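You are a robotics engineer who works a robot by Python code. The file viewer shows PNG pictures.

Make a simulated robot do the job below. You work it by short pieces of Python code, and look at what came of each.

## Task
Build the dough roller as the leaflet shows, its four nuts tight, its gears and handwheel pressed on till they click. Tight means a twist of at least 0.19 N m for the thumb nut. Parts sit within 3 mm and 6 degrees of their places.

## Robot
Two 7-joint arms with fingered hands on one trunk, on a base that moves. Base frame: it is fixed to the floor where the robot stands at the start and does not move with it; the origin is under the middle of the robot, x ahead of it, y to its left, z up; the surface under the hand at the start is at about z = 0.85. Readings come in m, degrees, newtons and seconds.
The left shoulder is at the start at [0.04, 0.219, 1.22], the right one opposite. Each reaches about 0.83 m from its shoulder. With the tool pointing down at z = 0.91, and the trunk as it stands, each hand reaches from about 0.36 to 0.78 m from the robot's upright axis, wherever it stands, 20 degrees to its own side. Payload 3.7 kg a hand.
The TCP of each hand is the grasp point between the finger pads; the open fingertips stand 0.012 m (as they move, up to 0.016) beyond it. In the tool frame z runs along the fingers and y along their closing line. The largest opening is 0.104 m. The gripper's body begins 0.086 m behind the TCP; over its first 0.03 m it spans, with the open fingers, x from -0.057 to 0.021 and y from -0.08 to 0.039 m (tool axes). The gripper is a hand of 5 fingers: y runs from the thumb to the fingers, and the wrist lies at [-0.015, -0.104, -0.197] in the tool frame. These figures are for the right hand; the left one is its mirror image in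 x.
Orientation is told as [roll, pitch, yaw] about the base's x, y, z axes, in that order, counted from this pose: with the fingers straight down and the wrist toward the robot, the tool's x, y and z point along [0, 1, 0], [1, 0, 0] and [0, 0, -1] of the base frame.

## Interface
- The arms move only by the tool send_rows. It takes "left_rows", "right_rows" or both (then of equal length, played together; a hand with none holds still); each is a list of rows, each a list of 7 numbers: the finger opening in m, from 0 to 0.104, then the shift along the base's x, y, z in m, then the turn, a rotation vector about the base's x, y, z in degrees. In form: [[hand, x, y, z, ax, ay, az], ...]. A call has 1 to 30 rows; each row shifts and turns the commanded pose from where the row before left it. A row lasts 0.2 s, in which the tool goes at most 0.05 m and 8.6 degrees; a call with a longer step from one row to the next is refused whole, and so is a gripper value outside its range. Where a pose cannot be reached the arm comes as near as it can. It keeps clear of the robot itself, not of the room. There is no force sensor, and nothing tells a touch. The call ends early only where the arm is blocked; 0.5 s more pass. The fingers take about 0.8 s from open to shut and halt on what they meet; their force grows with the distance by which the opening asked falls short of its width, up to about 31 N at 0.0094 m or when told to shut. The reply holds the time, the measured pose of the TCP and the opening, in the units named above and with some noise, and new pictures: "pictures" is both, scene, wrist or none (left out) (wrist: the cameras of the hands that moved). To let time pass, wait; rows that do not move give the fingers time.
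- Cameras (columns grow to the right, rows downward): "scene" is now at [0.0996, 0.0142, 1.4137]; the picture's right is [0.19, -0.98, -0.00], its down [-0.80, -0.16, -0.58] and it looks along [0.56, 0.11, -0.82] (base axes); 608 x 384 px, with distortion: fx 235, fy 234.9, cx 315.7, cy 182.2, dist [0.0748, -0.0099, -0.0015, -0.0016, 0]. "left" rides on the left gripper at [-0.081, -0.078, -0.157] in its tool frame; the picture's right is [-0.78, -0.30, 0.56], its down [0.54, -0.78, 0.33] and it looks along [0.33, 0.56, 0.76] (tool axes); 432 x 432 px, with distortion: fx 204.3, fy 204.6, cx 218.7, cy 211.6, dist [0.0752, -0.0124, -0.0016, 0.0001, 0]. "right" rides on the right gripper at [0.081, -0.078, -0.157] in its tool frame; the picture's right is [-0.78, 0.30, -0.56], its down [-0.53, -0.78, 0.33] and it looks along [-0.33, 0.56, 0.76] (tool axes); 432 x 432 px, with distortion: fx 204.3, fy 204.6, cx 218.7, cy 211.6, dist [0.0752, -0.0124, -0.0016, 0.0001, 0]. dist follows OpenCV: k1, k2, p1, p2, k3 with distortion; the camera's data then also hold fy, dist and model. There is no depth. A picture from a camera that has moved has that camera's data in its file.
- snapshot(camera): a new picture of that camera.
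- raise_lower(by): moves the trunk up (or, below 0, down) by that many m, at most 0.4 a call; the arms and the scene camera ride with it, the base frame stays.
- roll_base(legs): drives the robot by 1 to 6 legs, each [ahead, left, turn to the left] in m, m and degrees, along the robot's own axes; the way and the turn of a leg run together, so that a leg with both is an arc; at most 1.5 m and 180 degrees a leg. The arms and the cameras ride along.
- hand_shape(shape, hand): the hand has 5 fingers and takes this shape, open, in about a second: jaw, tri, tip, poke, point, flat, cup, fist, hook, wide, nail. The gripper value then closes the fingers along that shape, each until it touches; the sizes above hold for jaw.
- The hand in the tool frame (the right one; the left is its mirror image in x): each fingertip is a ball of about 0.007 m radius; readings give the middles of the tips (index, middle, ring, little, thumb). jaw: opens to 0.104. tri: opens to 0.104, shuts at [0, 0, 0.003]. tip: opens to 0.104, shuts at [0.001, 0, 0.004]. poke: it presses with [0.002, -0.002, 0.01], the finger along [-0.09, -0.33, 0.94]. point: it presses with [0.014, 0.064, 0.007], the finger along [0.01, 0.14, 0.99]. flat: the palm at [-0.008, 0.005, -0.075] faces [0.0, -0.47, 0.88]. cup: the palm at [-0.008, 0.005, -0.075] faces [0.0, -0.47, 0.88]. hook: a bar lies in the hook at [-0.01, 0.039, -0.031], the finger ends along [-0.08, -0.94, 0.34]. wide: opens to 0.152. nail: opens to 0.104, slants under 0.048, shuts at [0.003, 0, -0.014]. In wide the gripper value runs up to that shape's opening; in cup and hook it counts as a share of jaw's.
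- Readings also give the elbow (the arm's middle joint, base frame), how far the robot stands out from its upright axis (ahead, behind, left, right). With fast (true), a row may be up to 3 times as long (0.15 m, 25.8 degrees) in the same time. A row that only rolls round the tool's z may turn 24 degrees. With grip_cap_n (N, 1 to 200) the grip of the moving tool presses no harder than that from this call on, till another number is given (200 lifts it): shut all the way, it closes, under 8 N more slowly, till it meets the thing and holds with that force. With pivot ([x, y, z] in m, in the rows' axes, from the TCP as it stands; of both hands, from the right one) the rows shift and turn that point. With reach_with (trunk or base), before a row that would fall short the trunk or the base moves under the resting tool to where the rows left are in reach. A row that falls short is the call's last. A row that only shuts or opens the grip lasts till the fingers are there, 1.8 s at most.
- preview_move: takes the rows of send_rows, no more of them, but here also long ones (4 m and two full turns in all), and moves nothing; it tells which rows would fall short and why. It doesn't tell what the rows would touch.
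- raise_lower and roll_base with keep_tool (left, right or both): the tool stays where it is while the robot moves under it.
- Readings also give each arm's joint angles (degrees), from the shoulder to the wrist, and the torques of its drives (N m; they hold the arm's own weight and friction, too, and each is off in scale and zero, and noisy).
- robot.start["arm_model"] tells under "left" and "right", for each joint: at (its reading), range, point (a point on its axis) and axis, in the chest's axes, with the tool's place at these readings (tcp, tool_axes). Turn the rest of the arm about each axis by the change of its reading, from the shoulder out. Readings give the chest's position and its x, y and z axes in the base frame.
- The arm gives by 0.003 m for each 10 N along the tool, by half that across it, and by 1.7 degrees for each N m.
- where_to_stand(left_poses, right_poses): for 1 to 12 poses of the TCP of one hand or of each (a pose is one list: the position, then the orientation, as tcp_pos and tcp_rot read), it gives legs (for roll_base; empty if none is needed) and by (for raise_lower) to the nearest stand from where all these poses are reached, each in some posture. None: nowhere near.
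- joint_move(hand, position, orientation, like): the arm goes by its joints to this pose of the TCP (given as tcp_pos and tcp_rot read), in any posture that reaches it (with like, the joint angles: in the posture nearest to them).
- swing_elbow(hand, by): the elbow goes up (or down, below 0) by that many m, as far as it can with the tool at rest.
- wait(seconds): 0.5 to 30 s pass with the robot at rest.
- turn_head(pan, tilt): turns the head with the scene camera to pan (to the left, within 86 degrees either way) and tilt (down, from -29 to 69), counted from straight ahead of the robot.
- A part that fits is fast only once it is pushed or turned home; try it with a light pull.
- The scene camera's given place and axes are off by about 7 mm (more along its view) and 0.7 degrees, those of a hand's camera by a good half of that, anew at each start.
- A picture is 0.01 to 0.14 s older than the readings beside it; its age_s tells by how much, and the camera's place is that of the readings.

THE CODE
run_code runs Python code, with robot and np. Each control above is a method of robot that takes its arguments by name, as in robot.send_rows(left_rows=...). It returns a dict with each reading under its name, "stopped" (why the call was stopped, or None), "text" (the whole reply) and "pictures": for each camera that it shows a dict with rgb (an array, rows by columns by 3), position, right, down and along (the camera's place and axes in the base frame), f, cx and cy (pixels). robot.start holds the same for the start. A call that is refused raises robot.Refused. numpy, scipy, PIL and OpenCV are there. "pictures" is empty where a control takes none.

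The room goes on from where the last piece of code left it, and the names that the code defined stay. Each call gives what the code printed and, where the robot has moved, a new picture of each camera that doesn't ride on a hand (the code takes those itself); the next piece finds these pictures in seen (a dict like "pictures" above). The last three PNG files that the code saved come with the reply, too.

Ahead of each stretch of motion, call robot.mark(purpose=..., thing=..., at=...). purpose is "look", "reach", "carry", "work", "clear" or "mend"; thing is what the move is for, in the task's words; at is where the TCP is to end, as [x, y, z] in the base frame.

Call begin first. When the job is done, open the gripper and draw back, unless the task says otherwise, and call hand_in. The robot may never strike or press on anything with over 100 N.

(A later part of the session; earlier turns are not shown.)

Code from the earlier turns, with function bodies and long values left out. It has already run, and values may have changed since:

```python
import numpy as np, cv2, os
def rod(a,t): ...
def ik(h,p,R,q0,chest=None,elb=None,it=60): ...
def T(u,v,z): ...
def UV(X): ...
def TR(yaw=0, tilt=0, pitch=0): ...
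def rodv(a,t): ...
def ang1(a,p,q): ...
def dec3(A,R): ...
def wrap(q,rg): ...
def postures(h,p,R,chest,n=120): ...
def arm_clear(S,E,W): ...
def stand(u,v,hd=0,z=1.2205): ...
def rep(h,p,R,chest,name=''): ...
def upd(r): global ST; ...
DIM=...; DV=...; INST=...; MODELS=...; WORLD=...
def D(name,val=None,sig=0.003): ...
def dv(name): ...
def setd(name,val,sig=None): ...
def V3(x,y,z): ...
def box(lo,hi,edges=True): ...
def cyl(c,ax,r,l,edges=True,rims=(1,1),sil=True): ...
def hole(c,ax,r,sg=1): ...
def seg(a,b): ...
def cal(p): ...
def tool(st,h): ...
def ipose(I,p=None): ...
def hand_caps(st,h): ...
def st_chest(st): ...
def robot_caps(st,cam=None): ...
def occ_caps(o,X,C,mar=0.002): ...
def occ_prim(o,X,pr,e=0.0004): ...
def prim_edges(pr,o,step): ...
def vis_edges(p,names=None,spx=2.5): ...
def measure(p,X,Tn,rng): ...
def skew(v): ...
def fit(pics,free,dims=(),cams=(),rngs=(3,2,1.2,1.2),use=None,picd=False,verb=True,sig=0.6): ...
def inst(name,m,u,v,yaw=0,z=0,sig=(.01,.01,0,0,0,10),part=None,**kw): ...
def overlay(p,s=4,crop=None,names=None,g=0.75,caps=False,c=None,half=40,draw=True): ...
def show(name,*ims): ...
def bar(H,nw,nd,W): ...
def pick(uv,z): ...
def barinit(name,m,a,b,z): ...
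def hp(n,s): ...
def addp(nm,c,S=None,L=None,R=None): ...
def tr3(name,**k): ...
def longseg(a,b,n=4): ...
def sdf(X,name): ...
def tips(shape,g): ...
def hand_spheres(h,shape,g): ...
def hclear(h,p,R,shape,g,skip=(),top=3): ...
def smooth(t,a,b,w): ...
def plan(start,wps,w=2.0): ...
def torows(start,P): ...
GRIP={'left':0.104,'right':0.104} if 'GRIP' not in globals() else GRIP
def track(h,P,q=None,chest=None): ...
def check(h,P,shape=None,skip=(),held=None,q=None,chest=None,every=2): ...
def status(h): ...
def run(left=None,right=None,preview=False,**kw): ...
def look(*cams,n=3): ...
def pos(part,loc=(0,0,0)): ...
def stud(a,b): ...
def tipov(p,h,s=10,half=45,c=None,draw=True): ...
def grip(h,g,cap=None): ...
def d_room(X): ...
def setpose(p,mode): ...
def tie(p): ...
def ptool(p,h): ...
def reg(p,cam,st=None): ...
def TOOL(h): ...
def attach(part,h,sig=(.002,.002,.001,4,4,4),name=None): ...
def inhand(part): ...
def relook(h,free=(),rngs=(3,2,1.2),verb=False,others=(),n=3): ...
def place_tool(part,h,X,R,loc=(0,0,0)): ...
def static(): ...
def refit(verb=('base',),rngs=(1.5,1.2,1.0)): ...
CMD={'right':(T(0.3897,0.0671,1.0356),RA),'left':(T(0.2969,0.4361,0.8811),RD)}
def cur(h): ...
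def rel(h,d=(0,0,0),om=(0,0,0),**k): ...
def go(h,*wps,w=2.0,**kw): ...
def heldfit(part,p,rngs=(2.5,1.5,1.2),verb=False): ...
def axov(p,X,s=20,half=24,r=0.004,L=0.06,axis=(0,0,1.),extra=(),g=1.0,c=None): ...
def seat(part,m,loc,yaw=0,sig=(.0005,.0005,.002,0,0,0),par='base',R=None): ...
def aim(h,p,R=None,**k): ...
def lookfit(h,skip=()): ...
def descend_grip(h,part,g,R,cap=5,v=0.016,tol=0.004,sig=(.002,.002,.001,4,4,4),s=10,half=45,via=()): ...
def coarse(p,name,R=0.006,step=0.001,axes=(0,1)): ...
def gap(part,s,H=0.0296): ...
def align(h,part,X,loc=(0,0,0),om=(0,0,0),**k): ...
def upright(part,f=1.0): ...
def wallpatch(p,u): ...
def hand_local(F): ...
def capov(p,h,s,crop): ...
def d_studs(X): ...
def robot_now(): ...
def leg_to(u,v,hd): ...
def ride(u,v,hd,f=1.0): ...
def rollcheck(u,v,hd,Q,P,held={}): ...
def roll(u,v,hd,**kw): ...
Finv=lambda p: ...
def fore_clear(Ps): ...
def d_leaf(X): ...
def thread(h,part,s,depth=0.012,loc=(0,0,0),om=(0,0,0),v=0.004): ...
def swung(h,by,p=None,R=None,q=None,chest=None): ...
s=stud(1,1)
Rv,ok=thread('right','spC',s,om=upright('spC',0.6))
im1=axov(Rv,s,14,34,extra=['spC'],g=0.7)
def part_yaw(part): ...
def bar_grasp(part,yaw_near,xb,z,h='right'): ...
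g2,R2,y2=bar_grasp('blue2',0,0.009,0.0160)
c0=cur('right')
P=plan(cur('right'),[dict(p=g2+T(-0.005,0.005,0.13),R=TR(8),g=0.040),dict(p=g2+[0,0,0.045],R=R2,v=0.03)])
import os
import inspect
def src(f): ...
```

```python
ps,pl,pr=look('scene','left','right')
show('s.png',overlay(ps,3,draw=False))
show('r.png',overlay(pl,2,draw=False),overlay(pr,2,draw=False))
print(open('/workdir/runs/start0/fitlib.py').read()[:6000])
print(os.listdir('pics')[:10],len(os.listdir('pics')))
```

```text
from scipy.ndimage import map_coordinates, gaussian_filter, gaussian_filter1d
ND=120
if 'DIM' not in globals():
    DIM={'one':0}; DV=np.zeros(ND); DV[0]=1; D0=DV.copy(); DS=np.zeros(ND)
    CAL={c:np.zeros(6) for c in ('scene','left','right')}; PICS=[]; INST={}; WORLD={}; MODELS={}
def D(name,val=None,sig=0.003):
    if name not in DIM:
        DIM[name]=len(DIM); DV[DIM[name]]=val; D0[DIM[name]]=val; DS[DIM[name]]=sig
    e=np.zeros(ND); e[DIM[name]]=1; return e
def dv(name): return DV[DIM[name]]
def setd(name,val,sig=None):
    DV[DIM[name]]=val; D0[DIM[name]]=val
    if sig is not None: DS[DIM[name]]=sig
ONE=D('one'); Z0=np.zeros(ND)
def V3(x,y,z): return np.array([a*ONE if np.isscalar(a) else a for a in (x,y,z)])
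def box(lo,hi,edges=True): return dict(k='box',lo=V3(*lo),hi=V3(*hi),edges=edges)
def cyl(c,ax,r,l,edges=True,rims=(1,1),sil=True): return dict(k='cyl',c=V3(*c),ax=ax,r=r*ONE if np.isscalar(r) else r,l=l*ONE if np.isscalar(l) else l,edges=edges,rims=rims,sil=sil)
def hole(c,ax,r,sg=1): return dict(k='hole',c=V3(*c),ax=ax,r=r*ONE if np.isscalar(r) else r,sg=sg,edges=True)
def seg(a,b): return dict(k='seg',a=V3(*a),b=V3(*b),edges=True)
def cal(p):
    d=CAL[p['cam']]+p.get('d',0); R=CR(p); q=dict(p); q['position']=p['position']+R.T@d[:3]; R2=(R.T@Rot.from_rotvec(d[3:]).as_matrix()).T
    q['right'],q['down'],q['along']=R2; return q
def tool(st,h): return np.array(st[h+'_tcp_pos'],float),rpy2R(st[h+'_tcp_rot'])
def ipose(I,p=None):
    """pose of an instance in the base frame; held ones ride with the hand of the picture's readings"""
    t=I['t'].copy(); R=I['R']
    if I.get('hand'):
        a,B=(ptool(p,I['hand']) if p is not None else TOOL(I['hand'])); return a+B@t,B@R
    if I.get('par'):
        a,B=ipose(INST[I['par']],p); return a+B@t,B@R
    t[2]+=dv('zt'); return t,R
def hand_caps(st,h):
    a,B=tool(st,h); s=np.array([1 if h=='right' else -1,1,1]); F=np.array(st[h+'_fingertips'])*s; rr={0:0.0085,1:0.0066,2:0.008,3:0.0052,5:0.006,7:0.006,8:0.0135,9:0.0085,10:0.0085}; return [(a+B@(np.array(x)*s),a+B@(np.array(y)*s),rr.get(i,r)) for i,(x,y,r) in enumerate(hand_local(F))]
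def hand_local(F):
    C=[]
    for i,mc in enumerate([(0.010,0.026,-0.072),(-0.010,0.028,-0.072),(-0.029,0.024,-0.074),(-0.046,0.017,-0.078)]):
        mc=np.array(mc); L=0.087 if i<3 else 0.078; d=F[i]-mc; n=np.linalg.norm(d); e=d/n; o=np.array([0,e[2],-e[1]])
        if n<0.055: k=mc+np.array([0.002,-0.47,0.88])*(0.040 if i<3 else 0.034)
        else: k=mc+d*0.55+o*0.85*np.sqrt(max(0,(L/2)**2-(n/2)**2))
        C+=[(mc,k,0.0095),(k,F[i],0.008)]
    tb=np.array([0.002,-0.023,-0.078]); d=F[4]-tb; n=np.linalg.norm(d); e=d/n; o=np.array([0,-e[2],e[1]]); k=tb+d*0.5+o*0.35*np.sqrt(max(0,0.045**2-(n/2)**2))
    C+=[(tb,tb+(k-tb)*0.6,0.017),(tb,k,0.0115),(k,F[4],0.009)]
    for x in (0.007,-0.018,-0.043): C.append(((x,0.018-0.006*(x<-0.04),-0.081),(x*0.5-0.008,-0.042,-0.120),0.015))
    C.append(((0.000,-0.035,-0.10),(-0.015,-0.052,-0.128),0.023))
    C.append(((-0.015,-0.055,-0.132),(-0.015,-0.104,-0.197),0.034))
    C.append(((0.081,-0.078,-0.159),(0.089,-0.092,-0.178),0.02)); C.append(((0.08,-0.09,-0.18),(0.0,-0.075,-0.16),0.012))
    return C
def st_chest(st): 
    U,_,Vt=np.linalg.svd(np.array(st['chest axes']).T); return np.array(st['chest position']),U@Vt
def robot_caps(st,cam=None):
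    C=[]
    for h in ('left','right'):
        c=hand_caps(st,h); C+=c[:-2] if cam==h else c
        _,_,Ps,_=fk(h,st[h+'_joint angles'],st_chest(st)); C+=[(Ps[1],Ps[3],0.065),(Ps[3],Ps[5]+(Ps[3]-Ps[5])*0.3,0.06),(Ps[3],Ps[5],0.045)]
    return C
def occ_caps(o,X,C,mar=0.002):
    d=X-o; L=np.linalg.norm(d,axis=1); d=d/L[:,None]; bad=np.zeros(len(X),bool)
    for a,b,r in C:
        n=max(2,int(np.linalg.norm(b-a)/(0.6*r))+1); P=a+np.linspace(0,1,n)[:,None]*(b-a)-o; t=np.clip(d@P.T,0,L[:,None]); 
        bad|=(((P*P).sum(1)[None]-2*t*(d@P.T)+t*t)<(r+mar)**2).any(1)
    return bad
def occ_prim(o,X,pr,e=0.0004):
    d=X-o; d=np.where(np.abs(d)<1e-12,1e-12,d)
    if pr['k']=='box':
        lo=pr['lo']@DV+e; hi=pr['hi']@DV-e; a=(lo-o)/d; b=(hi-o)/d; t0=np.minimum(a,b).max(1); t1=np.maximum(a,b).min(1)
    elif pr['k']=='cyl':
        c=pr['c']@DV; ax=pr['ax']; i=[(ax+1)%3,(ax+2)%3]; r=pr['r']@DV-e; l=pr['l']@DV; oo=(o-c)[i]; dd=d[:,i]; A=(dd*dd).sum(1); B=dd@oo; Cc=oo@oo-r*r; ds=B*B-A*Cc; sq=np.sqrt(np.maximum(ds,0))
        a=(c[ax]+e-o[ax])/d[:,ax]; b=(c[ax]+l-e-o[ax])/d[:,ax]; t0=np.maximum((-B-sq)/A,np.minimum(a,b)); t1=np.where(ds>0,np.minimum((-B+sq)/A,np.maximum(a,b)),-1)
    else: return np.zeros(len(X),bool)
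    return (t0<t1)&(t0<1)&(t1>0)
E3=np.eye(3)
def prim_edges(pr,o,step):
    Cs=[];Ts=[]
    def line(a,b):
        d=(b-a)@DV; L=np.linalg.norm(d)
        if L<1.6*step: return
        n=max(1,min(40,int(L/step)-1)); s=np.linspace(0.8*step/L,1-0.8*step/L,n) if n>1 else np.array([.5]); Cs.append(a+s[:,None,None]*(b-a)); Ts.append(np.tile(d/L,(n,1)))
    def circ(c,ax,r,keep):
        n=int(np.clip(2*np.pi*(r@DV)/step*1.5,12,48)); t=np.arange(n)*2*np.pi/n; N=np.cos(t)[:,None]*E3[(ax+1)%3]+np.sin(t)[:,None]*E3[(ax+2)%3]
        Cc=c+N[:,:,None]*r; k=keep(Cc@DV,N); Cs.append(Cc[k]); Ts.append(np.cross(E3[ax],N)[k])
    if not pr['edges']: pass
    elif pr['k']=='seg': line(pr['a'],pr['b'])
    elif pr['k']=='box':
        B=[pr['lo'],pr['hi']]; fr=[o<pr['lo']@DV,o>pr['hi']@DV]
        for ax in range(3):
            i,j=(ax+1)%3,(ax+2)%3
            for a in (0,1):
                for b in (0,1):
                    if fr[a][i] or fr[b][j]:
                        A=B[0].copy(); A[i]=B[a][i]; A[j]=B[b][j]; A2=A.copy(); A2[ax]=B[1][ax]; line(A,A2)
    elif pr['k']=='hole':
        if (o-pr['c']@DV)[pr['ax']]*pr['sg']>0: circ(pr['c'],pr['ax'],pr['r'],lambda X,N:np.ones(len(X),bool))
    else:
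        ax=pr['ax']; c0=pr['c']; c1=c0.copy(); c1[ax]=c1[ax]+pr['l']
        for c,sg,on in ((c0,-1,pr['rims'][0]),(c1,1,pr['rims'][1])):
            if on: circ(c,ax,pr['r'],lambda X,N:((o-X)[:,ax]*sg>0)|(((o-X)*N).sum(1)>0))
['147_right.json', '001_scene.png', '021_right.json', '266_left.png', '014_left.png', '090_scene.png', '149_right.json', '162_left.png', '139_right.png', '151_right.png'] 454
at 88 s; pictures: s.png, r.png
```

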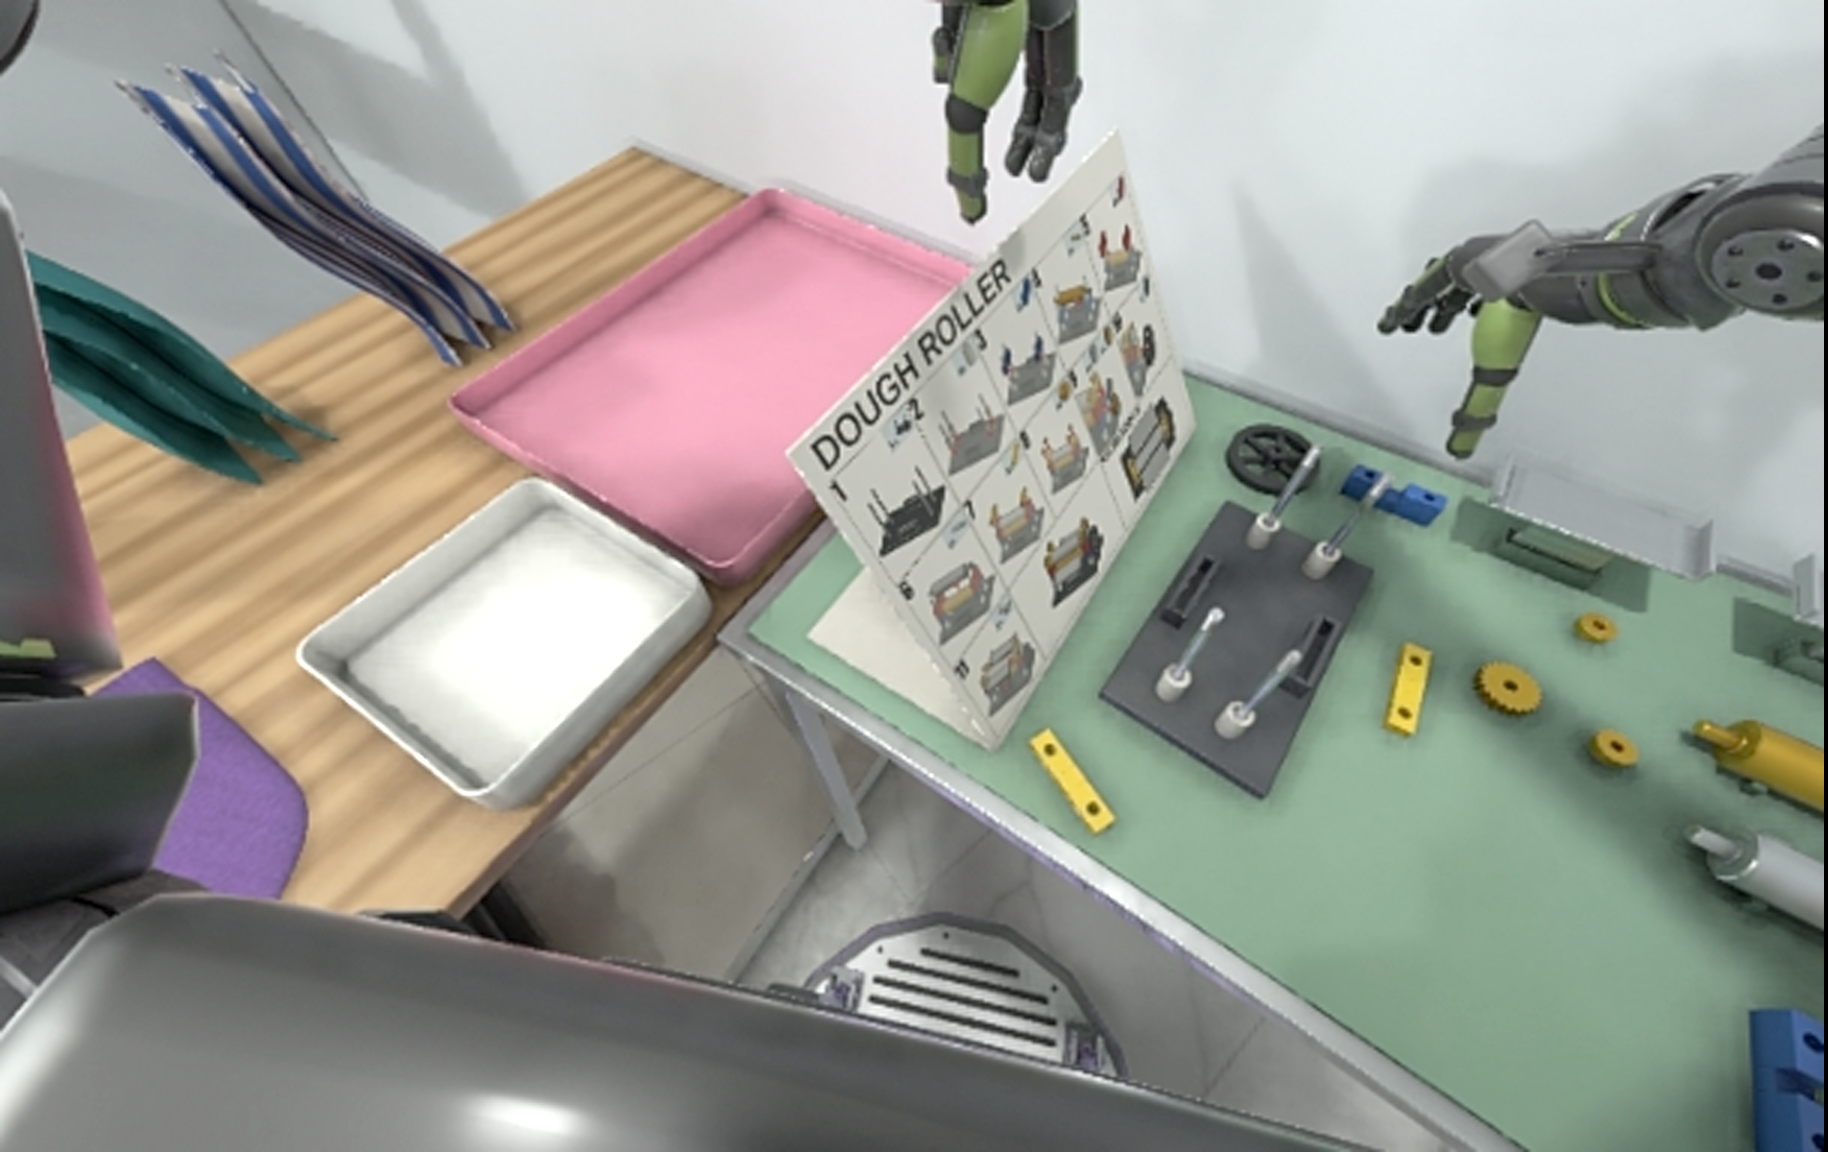

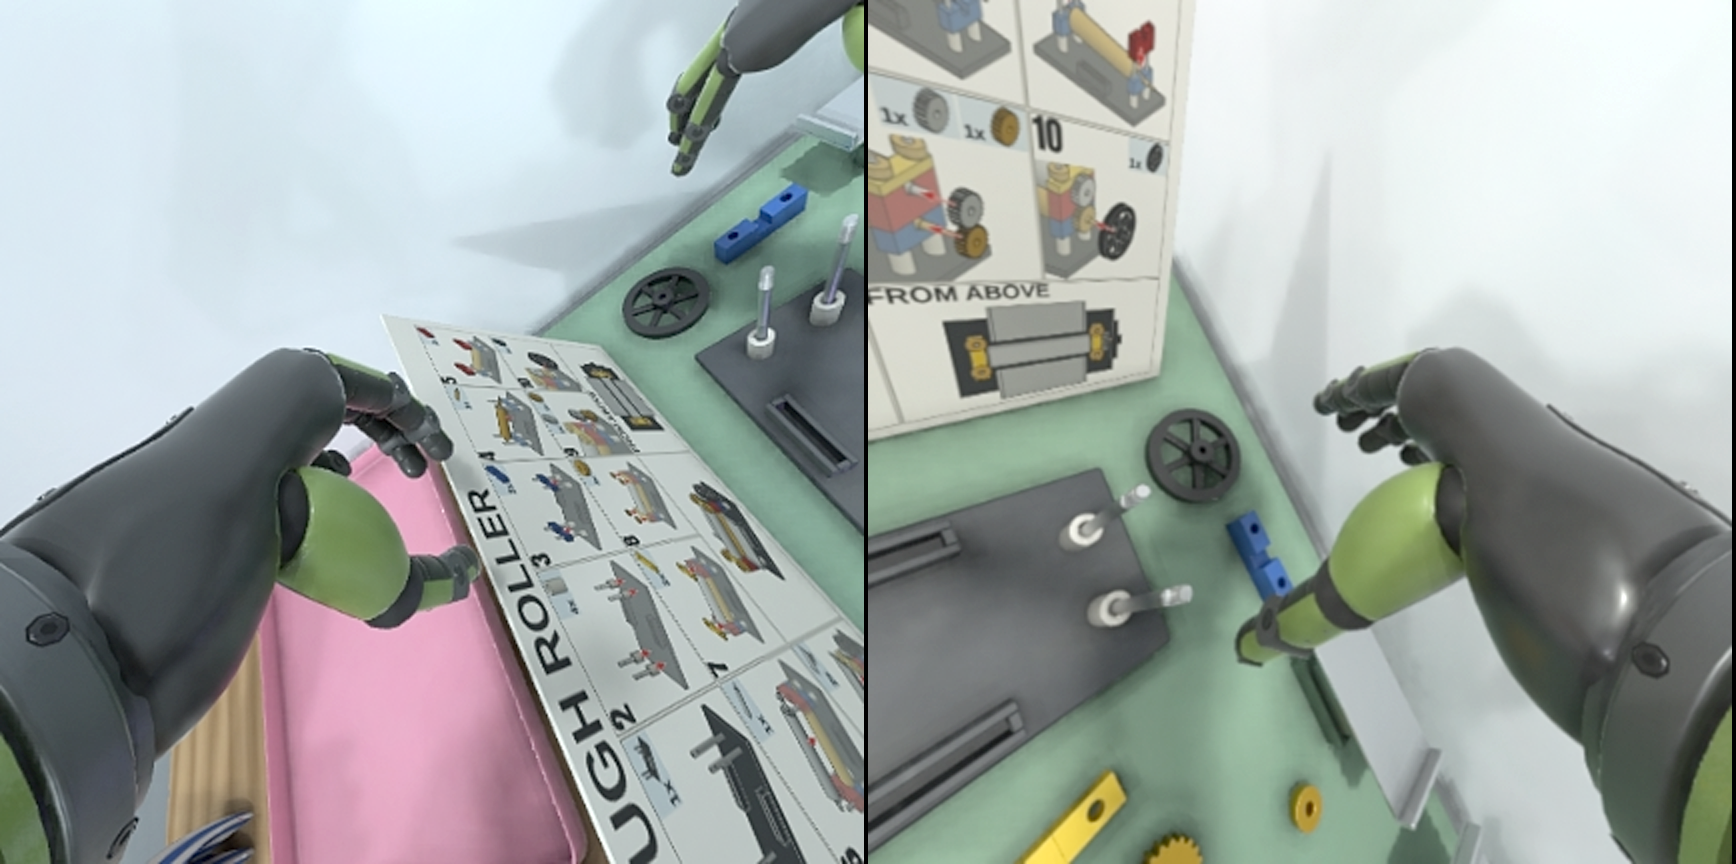

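```python
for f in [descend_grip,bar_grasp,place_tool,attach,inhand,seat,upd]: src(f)
for m in MODELS:
    print(m)
    for pr in MODELS[m]:
        print('   ',{k:((np.array(v)@DV*1e3).round(1).tolist() if isinstance(v,np.ndarray) else v) for k,v in pr.items()})
print({k:round(DV[i]*1e3,1) for k,i in DIM.items()})
print(WORLD)
```

```text
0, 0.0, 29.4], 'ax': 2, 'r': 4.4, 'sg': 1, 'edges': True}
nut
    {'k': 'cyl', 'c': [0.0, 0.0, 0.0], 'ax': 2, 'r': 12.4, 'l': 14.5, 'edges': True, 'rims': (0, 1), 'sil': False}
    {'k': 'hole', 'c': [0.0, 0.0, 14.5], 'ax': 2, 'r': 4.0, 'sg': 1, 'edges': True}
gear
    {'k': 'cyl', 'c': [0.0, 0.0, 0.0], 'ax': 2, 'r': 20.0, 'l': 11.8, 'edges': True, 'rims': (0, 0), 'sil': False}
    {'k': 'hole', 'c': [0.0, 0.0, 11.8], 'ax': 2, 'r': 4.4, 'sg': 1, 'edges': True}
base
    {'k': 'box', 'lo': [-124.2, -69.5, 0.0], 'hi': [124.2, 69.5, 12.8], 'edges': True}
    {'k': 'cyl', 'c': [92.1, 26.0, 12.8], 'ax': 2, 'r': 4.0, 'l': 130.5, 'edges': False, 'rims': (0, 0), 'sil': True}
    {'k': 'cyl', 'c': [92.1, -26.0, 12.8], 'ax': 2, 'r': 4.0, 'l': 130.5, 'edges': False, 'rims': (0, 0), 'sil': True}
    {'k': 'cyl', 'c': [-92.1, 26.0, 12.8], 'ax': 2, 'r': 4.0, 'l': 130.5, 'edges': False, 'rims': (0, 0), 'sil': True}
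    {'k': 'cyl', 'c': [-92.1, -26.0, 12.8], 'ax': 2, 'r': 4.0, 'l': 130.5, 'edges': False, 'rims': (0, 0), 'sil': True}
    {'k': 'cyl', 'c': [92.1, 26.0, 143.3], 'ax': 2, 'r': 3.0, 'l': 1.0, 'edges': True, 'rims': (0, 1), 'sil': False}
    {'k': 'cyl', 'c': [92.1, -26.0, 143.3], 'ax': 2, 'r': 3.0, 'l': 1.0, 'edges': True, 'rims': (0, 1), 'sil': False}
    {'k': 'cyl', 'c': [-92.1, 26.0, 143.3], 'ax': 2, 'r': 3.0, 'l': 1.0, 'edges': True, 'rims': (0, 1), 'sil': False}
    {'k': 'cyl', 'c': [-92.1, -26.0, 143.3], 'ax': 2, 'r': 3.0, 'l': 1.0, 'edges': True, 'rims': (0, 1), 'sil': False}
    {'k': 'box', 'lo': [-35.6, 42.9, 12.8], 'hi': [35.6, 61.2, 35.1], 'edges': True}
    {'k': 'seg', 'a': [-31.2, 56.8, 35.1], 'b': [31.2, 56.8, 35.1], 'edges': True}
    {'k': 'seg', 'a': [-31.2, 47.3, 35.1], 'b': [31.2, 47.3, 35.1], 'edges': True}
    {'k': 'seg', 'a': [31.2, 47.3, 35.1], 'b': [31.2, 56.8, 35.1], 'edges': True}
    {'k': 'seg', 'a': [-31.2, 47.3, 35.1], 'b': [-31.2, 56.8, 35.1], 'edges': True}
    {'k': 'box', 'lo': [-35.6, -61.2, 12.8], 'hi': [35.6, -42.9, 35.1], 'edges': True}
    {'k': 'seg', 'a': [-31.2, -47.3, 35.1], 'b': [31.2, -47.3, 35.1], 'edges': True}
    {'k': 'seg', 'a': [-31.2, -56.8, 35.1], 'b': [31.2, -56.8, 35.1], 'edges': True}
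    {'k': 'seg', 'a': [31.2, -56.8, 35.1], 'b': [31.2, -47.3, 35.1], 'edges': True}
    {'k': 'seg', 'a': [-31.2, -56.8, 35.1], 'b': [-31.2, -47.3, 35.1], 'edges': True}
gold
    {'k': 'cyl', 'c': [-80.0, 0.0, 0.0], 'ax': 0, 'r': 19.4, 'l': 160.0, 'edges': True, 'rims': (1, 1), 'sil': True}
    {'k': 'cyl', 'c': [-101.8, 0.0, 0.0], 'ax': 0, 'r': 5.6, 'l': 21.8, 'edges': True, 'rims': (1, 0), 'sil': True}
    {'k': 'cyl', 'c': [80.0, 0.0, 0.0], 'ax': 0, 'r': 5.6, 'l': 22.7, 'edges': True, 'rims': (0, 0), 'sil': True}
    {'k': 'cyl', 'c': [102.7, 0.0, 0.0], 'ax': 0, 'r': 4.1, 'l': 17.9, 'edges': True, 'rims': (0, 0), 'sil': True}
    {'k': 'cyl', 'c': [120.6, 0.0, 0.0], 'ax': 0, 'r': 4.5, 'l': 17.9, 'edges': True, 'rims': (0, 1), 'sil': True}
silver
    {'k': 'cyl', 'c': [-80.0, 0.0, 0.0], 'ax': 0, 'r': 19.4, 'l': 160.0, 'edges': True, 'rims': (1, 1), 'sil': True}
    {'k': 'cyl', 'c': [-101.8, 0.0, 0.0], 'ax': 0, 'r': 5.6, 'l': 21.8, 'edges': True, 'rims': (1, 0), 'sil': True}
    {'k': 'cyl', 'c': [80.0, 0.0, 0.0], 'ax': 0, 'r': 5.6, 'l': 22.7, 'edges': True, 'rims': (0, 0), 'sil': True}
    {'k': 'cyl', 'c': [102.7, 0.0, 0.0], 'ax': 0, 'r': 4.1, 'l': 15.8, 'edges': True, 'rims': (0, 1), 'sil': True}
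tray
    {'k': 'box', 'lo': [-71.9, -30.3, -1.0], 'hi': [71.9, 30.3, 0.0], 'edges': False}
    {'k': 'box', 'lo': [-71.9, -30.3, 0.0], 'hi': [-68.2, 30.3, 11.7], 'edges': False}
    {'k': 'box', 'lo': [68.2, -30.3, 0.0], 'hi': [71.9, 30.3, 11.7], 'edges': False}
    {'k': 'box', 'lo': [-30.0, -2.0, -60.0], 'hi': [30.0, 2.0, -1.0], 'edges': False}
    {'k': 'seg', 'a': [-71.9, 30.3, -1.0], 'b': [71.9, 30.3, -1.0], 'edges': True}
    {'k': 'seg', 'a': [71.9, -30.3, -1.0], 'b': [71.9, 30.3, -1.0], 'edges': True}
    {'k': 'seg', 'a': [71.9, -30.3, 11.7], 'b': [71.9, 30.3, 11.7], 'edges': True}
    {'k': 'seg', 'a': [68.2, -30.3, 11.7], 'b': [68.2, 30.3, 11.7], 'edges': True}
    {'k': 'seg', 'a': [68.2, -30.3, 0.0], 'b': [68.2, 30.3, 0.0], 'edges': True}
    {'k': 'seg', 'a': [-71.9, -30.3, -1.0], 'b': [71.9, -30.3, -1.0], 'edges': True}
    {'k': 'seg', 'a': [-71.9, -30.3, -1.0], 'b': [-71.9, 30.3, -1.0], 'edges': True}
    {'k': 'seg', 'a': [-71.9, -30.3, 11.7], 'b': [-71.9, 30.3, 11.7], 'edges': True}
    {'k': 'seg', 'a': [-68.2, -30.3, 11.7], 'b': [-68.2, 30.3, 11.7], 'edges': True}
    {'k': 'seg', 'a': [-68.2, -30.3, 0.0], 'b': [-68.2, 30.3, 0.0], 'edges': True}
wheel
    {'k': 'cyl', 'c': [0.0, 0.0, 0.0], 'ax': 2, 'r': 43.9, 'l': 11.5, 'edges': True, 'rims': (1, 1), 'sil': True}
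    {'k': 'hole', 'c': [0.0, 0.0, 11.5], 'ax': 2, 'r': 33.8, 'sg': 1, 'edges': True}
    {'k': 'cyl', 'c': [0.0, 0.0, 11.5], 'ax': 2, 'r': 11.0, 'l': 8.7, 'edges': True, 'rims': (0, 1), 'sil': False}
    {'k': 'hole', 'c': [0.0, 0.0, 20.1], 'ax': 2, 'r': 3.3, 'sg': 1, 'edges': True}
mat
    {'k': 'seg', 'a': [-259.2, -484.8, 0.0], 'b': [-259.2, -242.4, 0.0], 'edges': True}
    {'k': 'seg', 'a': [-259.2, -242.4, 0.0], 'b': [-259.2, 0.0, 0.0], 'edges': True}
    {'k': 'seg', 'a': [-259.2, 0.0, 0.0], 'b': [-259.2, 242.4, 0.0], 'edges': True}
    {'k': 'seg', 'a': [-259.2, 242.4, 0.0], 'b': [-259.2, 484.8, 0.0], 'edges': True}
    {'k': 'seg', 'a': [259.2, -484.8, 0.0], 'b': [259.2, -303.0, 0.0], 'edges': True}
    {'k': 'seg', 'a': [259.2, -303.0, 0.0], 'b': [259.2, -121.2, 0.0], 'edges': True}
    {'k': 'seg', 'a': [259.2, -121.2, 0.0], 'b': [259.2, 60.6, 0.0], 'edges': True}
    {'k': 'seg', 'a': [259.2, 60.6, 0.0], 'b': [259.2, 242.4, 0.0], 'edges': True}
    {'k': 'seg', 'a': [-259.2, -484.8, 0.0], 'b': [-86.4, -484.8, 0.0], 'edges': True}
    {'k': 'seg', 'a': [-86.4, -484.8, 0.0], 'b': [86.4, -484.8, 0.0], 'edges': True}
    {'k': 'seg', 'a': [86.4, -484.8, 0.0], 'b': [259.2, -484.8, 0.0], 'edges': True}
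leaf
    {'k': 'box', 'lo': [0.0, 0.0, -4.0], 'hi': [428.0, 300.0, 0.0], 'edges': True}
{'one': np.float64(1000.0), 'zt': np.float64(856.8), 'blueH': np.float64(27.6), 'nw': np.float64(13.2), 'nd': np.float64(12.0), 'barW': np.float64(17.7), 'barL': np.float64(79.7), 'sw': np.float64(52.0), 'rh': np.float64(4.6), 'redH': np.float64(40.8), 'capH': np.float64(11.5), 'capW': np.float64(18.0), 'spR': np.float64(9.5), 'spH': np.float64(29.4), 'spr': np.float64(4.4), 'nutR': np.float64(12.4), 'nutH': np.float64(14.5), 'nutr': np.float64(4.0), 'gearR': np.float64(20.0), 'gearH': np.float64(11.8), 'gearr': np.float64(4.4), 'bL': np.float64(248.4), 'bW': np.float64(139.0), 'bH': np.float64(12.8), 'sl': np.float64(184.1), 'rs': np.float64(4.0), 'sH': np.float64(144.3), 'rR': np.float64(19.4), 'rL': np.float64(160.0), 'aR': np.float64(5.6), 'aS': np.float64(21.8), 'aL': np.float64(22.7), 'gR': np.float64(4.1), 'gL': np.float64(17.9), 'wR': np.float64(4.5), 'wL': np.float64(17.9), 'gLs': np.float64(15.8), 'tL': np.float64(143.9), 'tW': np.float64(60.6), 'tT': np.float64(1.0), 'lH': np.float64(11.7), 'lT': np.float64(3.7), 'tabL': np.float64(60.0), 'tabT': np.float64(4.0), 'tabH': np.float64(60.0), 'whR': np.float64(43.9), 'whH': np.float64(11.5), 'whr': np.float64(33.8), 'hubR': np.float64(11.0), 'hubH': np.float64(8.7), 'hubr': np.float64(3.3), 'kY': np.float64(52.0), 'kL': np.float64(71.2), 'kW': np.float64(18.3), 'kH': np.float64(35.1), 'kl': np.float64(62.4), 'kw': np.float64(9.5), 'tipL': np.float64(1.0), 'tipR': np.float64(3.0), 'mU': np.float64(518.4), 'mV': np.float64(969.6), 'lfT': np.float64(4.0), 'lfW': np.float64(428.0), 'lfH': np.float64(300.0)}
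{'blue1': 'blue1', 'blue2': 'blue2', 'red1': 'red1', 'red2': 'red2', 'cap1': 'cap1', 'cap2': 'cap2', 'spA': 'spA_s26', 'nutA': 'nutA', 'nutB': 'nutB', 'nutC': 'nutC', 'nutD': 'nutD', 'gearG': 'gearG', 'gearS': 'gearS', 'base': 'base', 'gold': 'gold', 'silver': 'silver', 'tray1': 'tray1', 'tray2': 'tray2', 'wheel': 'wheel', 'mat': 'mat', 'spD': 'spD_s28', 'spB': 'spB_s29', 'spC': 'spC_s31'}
at 88 s; pictures: none, as the robot has not moved
```

```python
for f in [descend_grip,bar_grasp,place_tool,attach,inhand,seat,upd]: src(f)
for m in ('blue','red','cap'):
    print(m)
    for pr in MODELS.get(m,[]):
        print('   ',{k:((np.array(v)@DV*1e3).round(1).tolist() if isinstance(v,np.ndarray) else v) for k,v in pr.items() if k!='edges'})
print(UV(g2)*1e3, UV(P[-1][0])*1e3, len(P), P[-1][2])
check('right',P,every=2)
```

```text
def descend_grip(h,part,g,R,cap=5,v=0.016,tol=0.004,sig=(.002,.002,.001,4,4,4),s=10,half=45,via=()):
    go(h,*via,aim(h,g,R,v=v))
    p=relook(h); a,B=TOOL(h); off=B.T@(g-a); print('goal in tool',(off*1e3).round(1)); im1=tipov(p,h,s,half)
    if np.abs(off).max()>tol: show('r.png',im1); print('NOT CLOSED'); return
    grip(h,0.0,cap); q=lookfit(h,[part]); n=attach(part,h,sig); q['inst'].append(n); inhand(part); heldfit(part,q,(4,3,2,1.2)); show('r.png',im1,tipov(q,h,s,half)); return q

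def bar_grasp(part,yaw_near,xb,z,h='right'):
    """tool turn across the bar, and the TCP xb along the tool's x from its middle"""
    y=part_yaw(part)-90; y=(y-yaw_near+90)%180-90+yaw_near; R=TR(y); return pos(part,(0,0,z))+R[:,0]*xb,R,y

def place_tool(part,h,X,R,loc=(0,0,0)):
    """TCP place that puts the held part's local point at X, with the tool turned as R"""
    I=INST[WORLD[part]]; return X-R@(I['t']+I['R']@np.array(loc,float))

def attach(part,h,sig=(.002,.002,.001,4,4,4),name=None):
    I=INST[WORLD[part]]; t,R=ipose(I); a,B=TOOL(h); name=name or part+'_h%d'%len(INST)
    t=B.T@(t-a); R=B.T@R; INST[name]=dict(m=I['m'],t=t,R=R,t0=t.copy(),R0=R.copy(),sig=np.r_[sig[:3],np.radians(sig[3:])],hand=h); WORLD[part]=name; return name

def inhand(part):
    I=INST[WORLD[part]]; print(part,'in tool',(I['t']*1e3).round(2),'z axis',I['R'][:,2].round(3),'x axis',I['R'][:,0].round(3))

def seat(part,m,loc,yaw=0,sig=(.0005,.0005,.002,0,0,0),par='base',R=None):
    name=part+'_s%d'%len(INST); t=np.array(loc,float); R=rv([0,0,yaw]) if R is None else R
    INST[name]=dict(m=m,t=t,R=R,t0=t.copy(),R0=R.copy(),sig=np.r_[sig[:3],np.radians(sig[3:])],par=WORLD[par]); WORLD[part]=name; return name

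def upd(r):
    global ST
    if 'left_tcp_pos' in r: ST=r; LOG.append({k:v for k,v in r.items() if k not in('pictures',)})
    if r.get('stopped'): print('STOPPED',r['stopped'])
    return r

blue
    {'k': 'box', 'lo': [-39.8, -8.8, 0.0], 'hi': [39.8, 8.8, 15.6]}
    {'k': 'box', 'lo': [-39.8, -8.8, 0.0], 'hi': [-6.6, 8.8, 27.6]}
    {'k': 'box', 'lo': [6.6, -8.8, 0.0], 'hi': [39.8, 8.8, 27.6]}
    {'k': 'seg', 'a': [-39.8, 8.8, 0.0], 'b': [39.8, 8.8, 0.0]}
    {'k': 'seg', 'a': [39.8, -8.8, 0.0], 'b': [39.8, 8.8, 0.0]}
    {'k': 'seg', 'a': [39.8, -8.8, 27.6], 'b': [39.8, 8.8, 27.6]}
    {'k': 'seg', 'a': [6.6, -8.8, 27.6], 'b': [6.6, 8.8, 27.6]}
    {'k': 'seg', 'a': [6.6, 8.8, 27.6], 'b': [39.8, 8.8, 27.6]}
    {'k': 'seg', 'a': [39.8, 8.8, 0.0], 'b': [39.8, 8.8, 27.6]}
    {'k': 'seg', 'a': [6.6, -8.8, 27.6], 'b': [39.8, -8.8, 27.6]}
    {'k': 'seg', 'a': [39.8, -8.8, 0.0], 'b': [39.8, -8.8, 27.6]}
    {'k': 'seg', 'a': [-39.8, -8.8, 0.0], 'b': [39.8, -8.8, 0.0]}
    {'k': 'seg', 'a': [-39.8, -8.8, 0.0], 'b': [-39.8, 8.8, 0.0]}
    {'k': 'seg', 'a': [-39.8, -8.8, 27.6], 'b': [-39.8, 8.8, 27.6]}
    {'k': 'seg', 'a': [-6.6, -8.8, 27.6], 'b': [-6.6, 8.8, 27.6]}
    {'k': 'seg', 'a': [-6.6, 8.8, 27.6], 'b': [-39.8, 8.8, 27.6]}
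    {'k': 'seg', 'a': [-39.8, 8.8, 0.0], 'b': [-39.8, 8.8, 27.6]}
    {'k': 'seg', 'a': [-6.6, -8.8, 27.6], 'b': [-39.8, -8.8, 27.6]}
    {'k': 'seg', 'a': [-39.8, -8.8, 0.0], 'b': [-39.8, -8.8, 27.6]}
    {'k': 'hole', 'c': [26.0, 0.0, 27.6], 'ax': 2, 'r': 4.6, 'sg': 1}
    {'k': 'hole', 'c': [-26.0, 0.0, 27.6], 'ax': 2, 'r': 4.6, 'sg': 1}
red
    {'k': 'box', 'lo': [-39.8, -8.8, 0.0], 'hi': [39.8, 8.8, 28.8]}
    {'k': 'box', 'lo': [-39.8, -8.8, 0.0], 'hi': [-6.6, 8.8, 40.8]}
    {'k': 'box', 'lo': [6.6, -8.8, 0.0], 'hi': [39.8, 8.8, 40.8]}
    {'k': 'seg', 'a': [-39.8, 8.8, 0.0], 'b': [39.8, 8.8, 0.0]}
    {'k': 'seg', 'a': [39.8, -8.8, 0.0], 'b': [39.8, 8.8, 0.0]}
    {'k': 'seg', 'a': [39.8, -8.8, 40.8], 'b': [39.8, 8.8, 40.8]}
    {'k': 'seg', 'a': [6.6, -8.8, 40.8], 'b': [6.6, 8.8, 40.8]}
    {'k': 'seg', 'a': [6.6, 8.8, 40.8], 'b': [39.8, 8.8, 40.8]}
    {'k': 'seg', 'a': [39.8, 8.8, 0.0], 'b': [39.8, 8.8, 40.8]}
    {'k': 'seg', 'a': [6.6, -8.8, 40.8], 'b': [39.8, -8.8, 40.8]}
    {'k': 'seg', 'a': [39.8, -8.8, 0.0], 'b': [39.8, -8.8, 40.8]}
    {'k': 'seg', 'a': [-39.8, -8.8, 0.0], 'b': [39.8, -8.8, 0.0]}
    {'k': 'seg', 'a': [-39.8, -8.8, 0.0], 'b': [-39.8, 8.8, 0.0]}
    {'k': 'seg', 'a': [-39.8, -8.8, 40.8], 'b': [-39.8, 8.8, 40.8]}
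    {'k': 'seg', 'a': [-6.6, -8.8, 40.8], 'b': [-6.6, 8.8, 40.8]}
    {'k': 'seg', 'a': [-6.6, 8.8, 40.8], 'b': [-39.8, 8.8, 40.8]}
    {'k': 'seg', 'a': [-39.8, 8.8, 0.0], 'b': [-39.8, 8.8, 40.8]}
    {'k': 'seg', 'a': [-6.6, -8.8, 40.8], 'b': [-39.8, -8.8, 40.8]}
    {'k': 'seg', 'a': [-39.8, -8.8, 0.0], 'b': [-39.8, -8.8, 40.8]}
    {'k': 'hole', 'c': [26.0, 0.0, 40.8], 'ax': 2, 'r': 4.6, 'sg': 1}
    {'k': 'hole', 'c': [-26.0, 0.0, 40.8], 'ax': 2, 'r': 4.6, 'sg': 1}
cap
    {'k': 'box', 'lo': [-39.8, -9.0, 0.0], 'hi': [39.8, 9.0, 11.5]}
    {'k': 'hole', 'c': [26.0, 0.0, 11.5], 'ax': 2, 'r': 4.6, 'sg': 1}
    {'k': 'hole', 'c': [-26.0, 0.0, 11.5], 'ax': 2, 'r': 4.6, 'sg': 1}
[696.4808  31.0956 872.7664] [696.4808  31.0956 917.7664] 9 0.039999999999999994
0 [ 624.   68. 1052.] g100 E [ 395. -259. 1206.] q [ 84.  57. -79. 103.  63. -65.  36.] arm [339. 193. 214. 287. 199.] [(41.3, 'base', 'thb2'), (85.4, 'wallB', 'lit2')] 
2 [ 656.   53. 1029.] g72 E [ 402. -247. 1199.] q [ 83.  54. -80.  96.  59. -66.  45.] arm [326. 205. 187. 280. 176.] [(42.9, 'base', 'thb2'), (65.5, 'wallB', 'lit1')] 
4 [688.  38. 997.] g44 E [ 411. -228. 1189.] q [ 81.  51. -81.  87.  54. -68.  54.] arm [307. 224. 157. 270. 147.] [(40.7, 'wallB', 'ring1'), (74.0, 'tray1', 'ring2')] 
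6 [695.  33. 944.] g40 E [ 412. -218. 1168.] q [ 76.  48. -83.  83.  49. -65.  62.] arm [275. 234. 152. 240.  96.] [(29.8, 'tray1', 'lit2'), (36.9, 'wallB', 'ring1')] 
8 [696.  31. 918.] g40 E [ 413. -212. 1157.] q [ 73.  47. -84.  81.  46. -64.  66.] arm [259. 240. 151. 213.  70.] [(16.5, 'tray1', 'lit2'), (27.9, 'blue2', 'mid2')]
at 88 s; pictures: none, as the robot has not moved
```

```python
robot.mark(purpose='reach',thing='blue block',at=[float(x) for x in g2])
run(right=P)
ps=relook('right',['blue2'],verb=True,others=('left','scene'))
g2,R2,y2=bar_grasp('blue2',0,0.009,0.016); print(UV(g2)*1e3,y2)
print(hclear('right',g2,R2,'jaw',0.040,top=5))
show('r.png',tipov(ps[0],'right',7,60,c=g2),overlay(ps[1],10,c=pos('blue2'),half=42))
```

```text
right uvz [696.8  31.1 920.4] rpy [-0.1  0.2 -0.3] gap 0.0404 E [ 413. -214. 1164.] q [74.5, 47.6, -84.8, 82.5, 46.5, -64.6, 66.8] t 89.9
   off [0.3 0.  2.6] [-0.1  0.2 -0.3]
blue2 uvz [696.3  22.1 856.8] rpy [ 0.  -0.  89.7] sd [0.2  0.14 0.  ] [0.  0.  0.4] n 161 mad 0.15
[696.3637  31.0864 872.7664] -0.27808284562107133
[(5.0, 'table', 'mid2'), (11.2, 'blue2', 'ix2'), (11.3, 'tray1', 'lit1'), (30.2, 'base', 'cam'), (36.7, 'wallB', 'ring1')]
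at 90 s; pictures: scene, r.png
```

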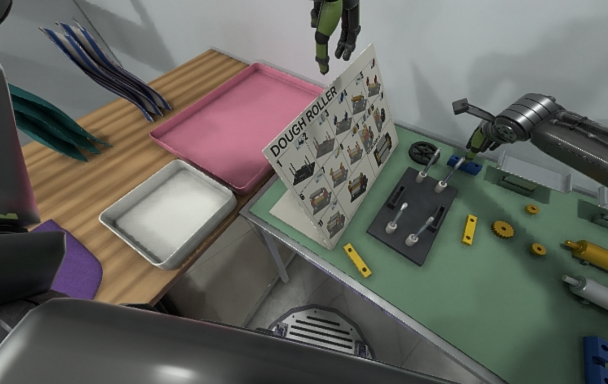

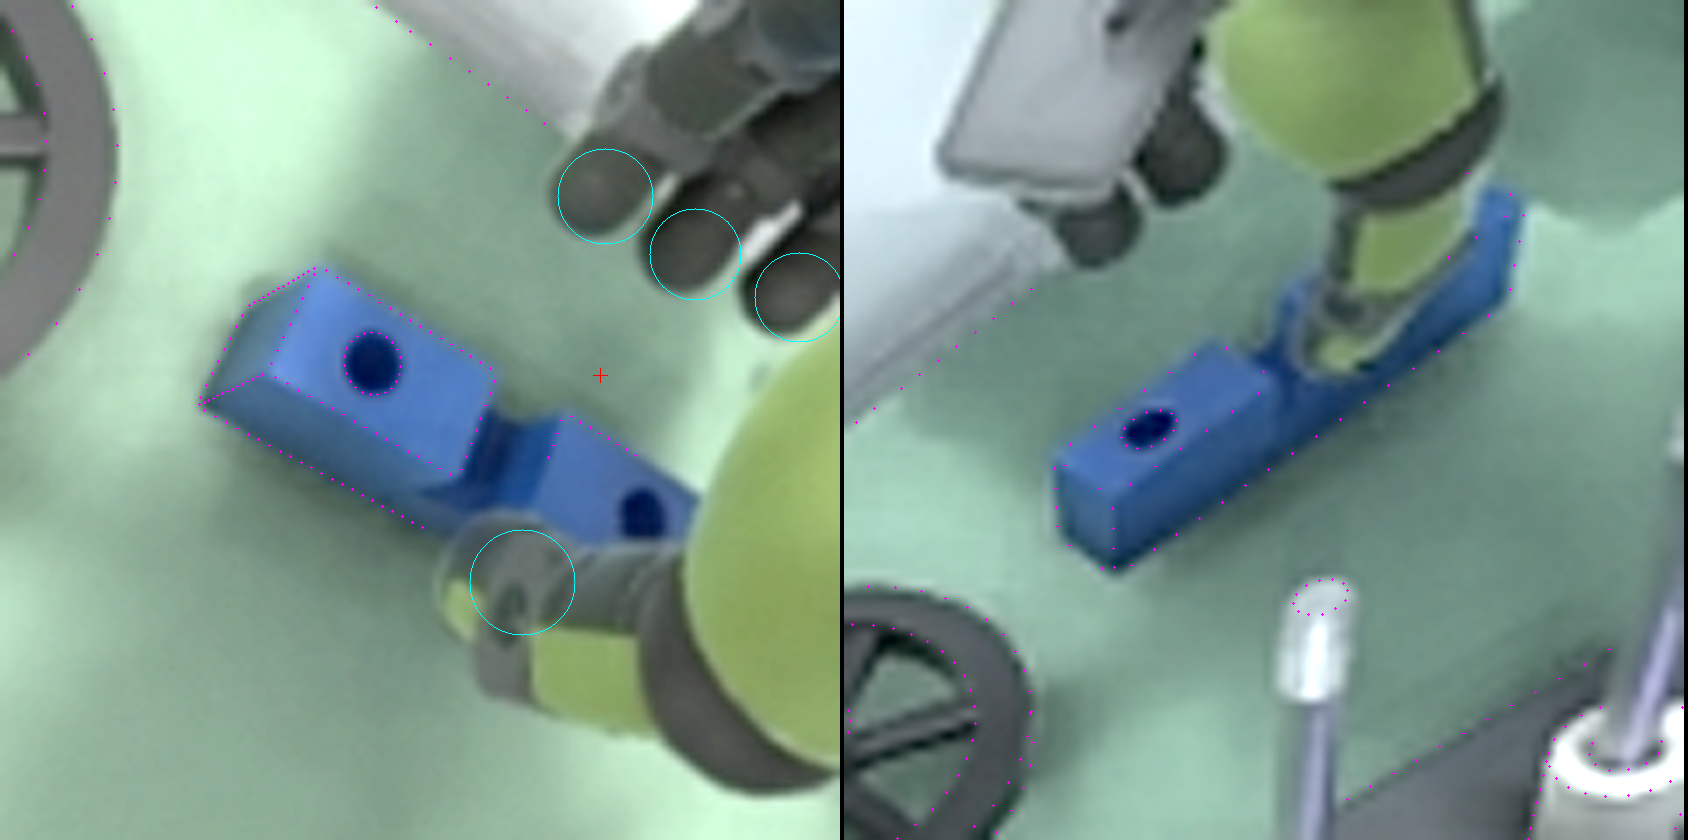

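```python
q=descend_grip('right','blue2',g2,R2,cap=6,s=8,half=55)
```

```text
right uvz [694.2  27.6 872.4] rpy [-0.2  0.2 -0.3] gap 0.0408 E [ 409. -209. 1139.] q [69.6, 46.3, -85.3, 79.5, 42.7, -60.0, 68.9] t 91.8
   off [-1.6 -3.2  1. ] [-0.2  0.2 -0. ]
goal in tool [2.3 2.  0.8]
right uvz [694.3  27.7 872.4] rpy [-0.2  0.2 -0.3] gap 0.0124 E [ 409. -209. 1139.] q [69.6, 46.2, -85.3, 79.5, 42.7, -60.0, 68.9] t 93.7
   tips [[0.0064, 0.0128, 0.0037], [-0.0111, 0.0118, 0.0037], [-0.0285, 0.011, 0.0007], [-0.0423, 0.0093, -0.0127], [0.0015, -0.0164, 0.0027]]
blue2 in tool [-6.37  2.09 16.94] z axis [-0.004 -0.006 -1.   ] x axis [ 1.    -0.    -0.004]
blue2 in tool [-6.14 -1.43 16.59] z axis [-0.013 -0.005 -1.   ] x axis [ 0.995  0.103 -0.013]
at 94 s; pictures: scene, r.png
```

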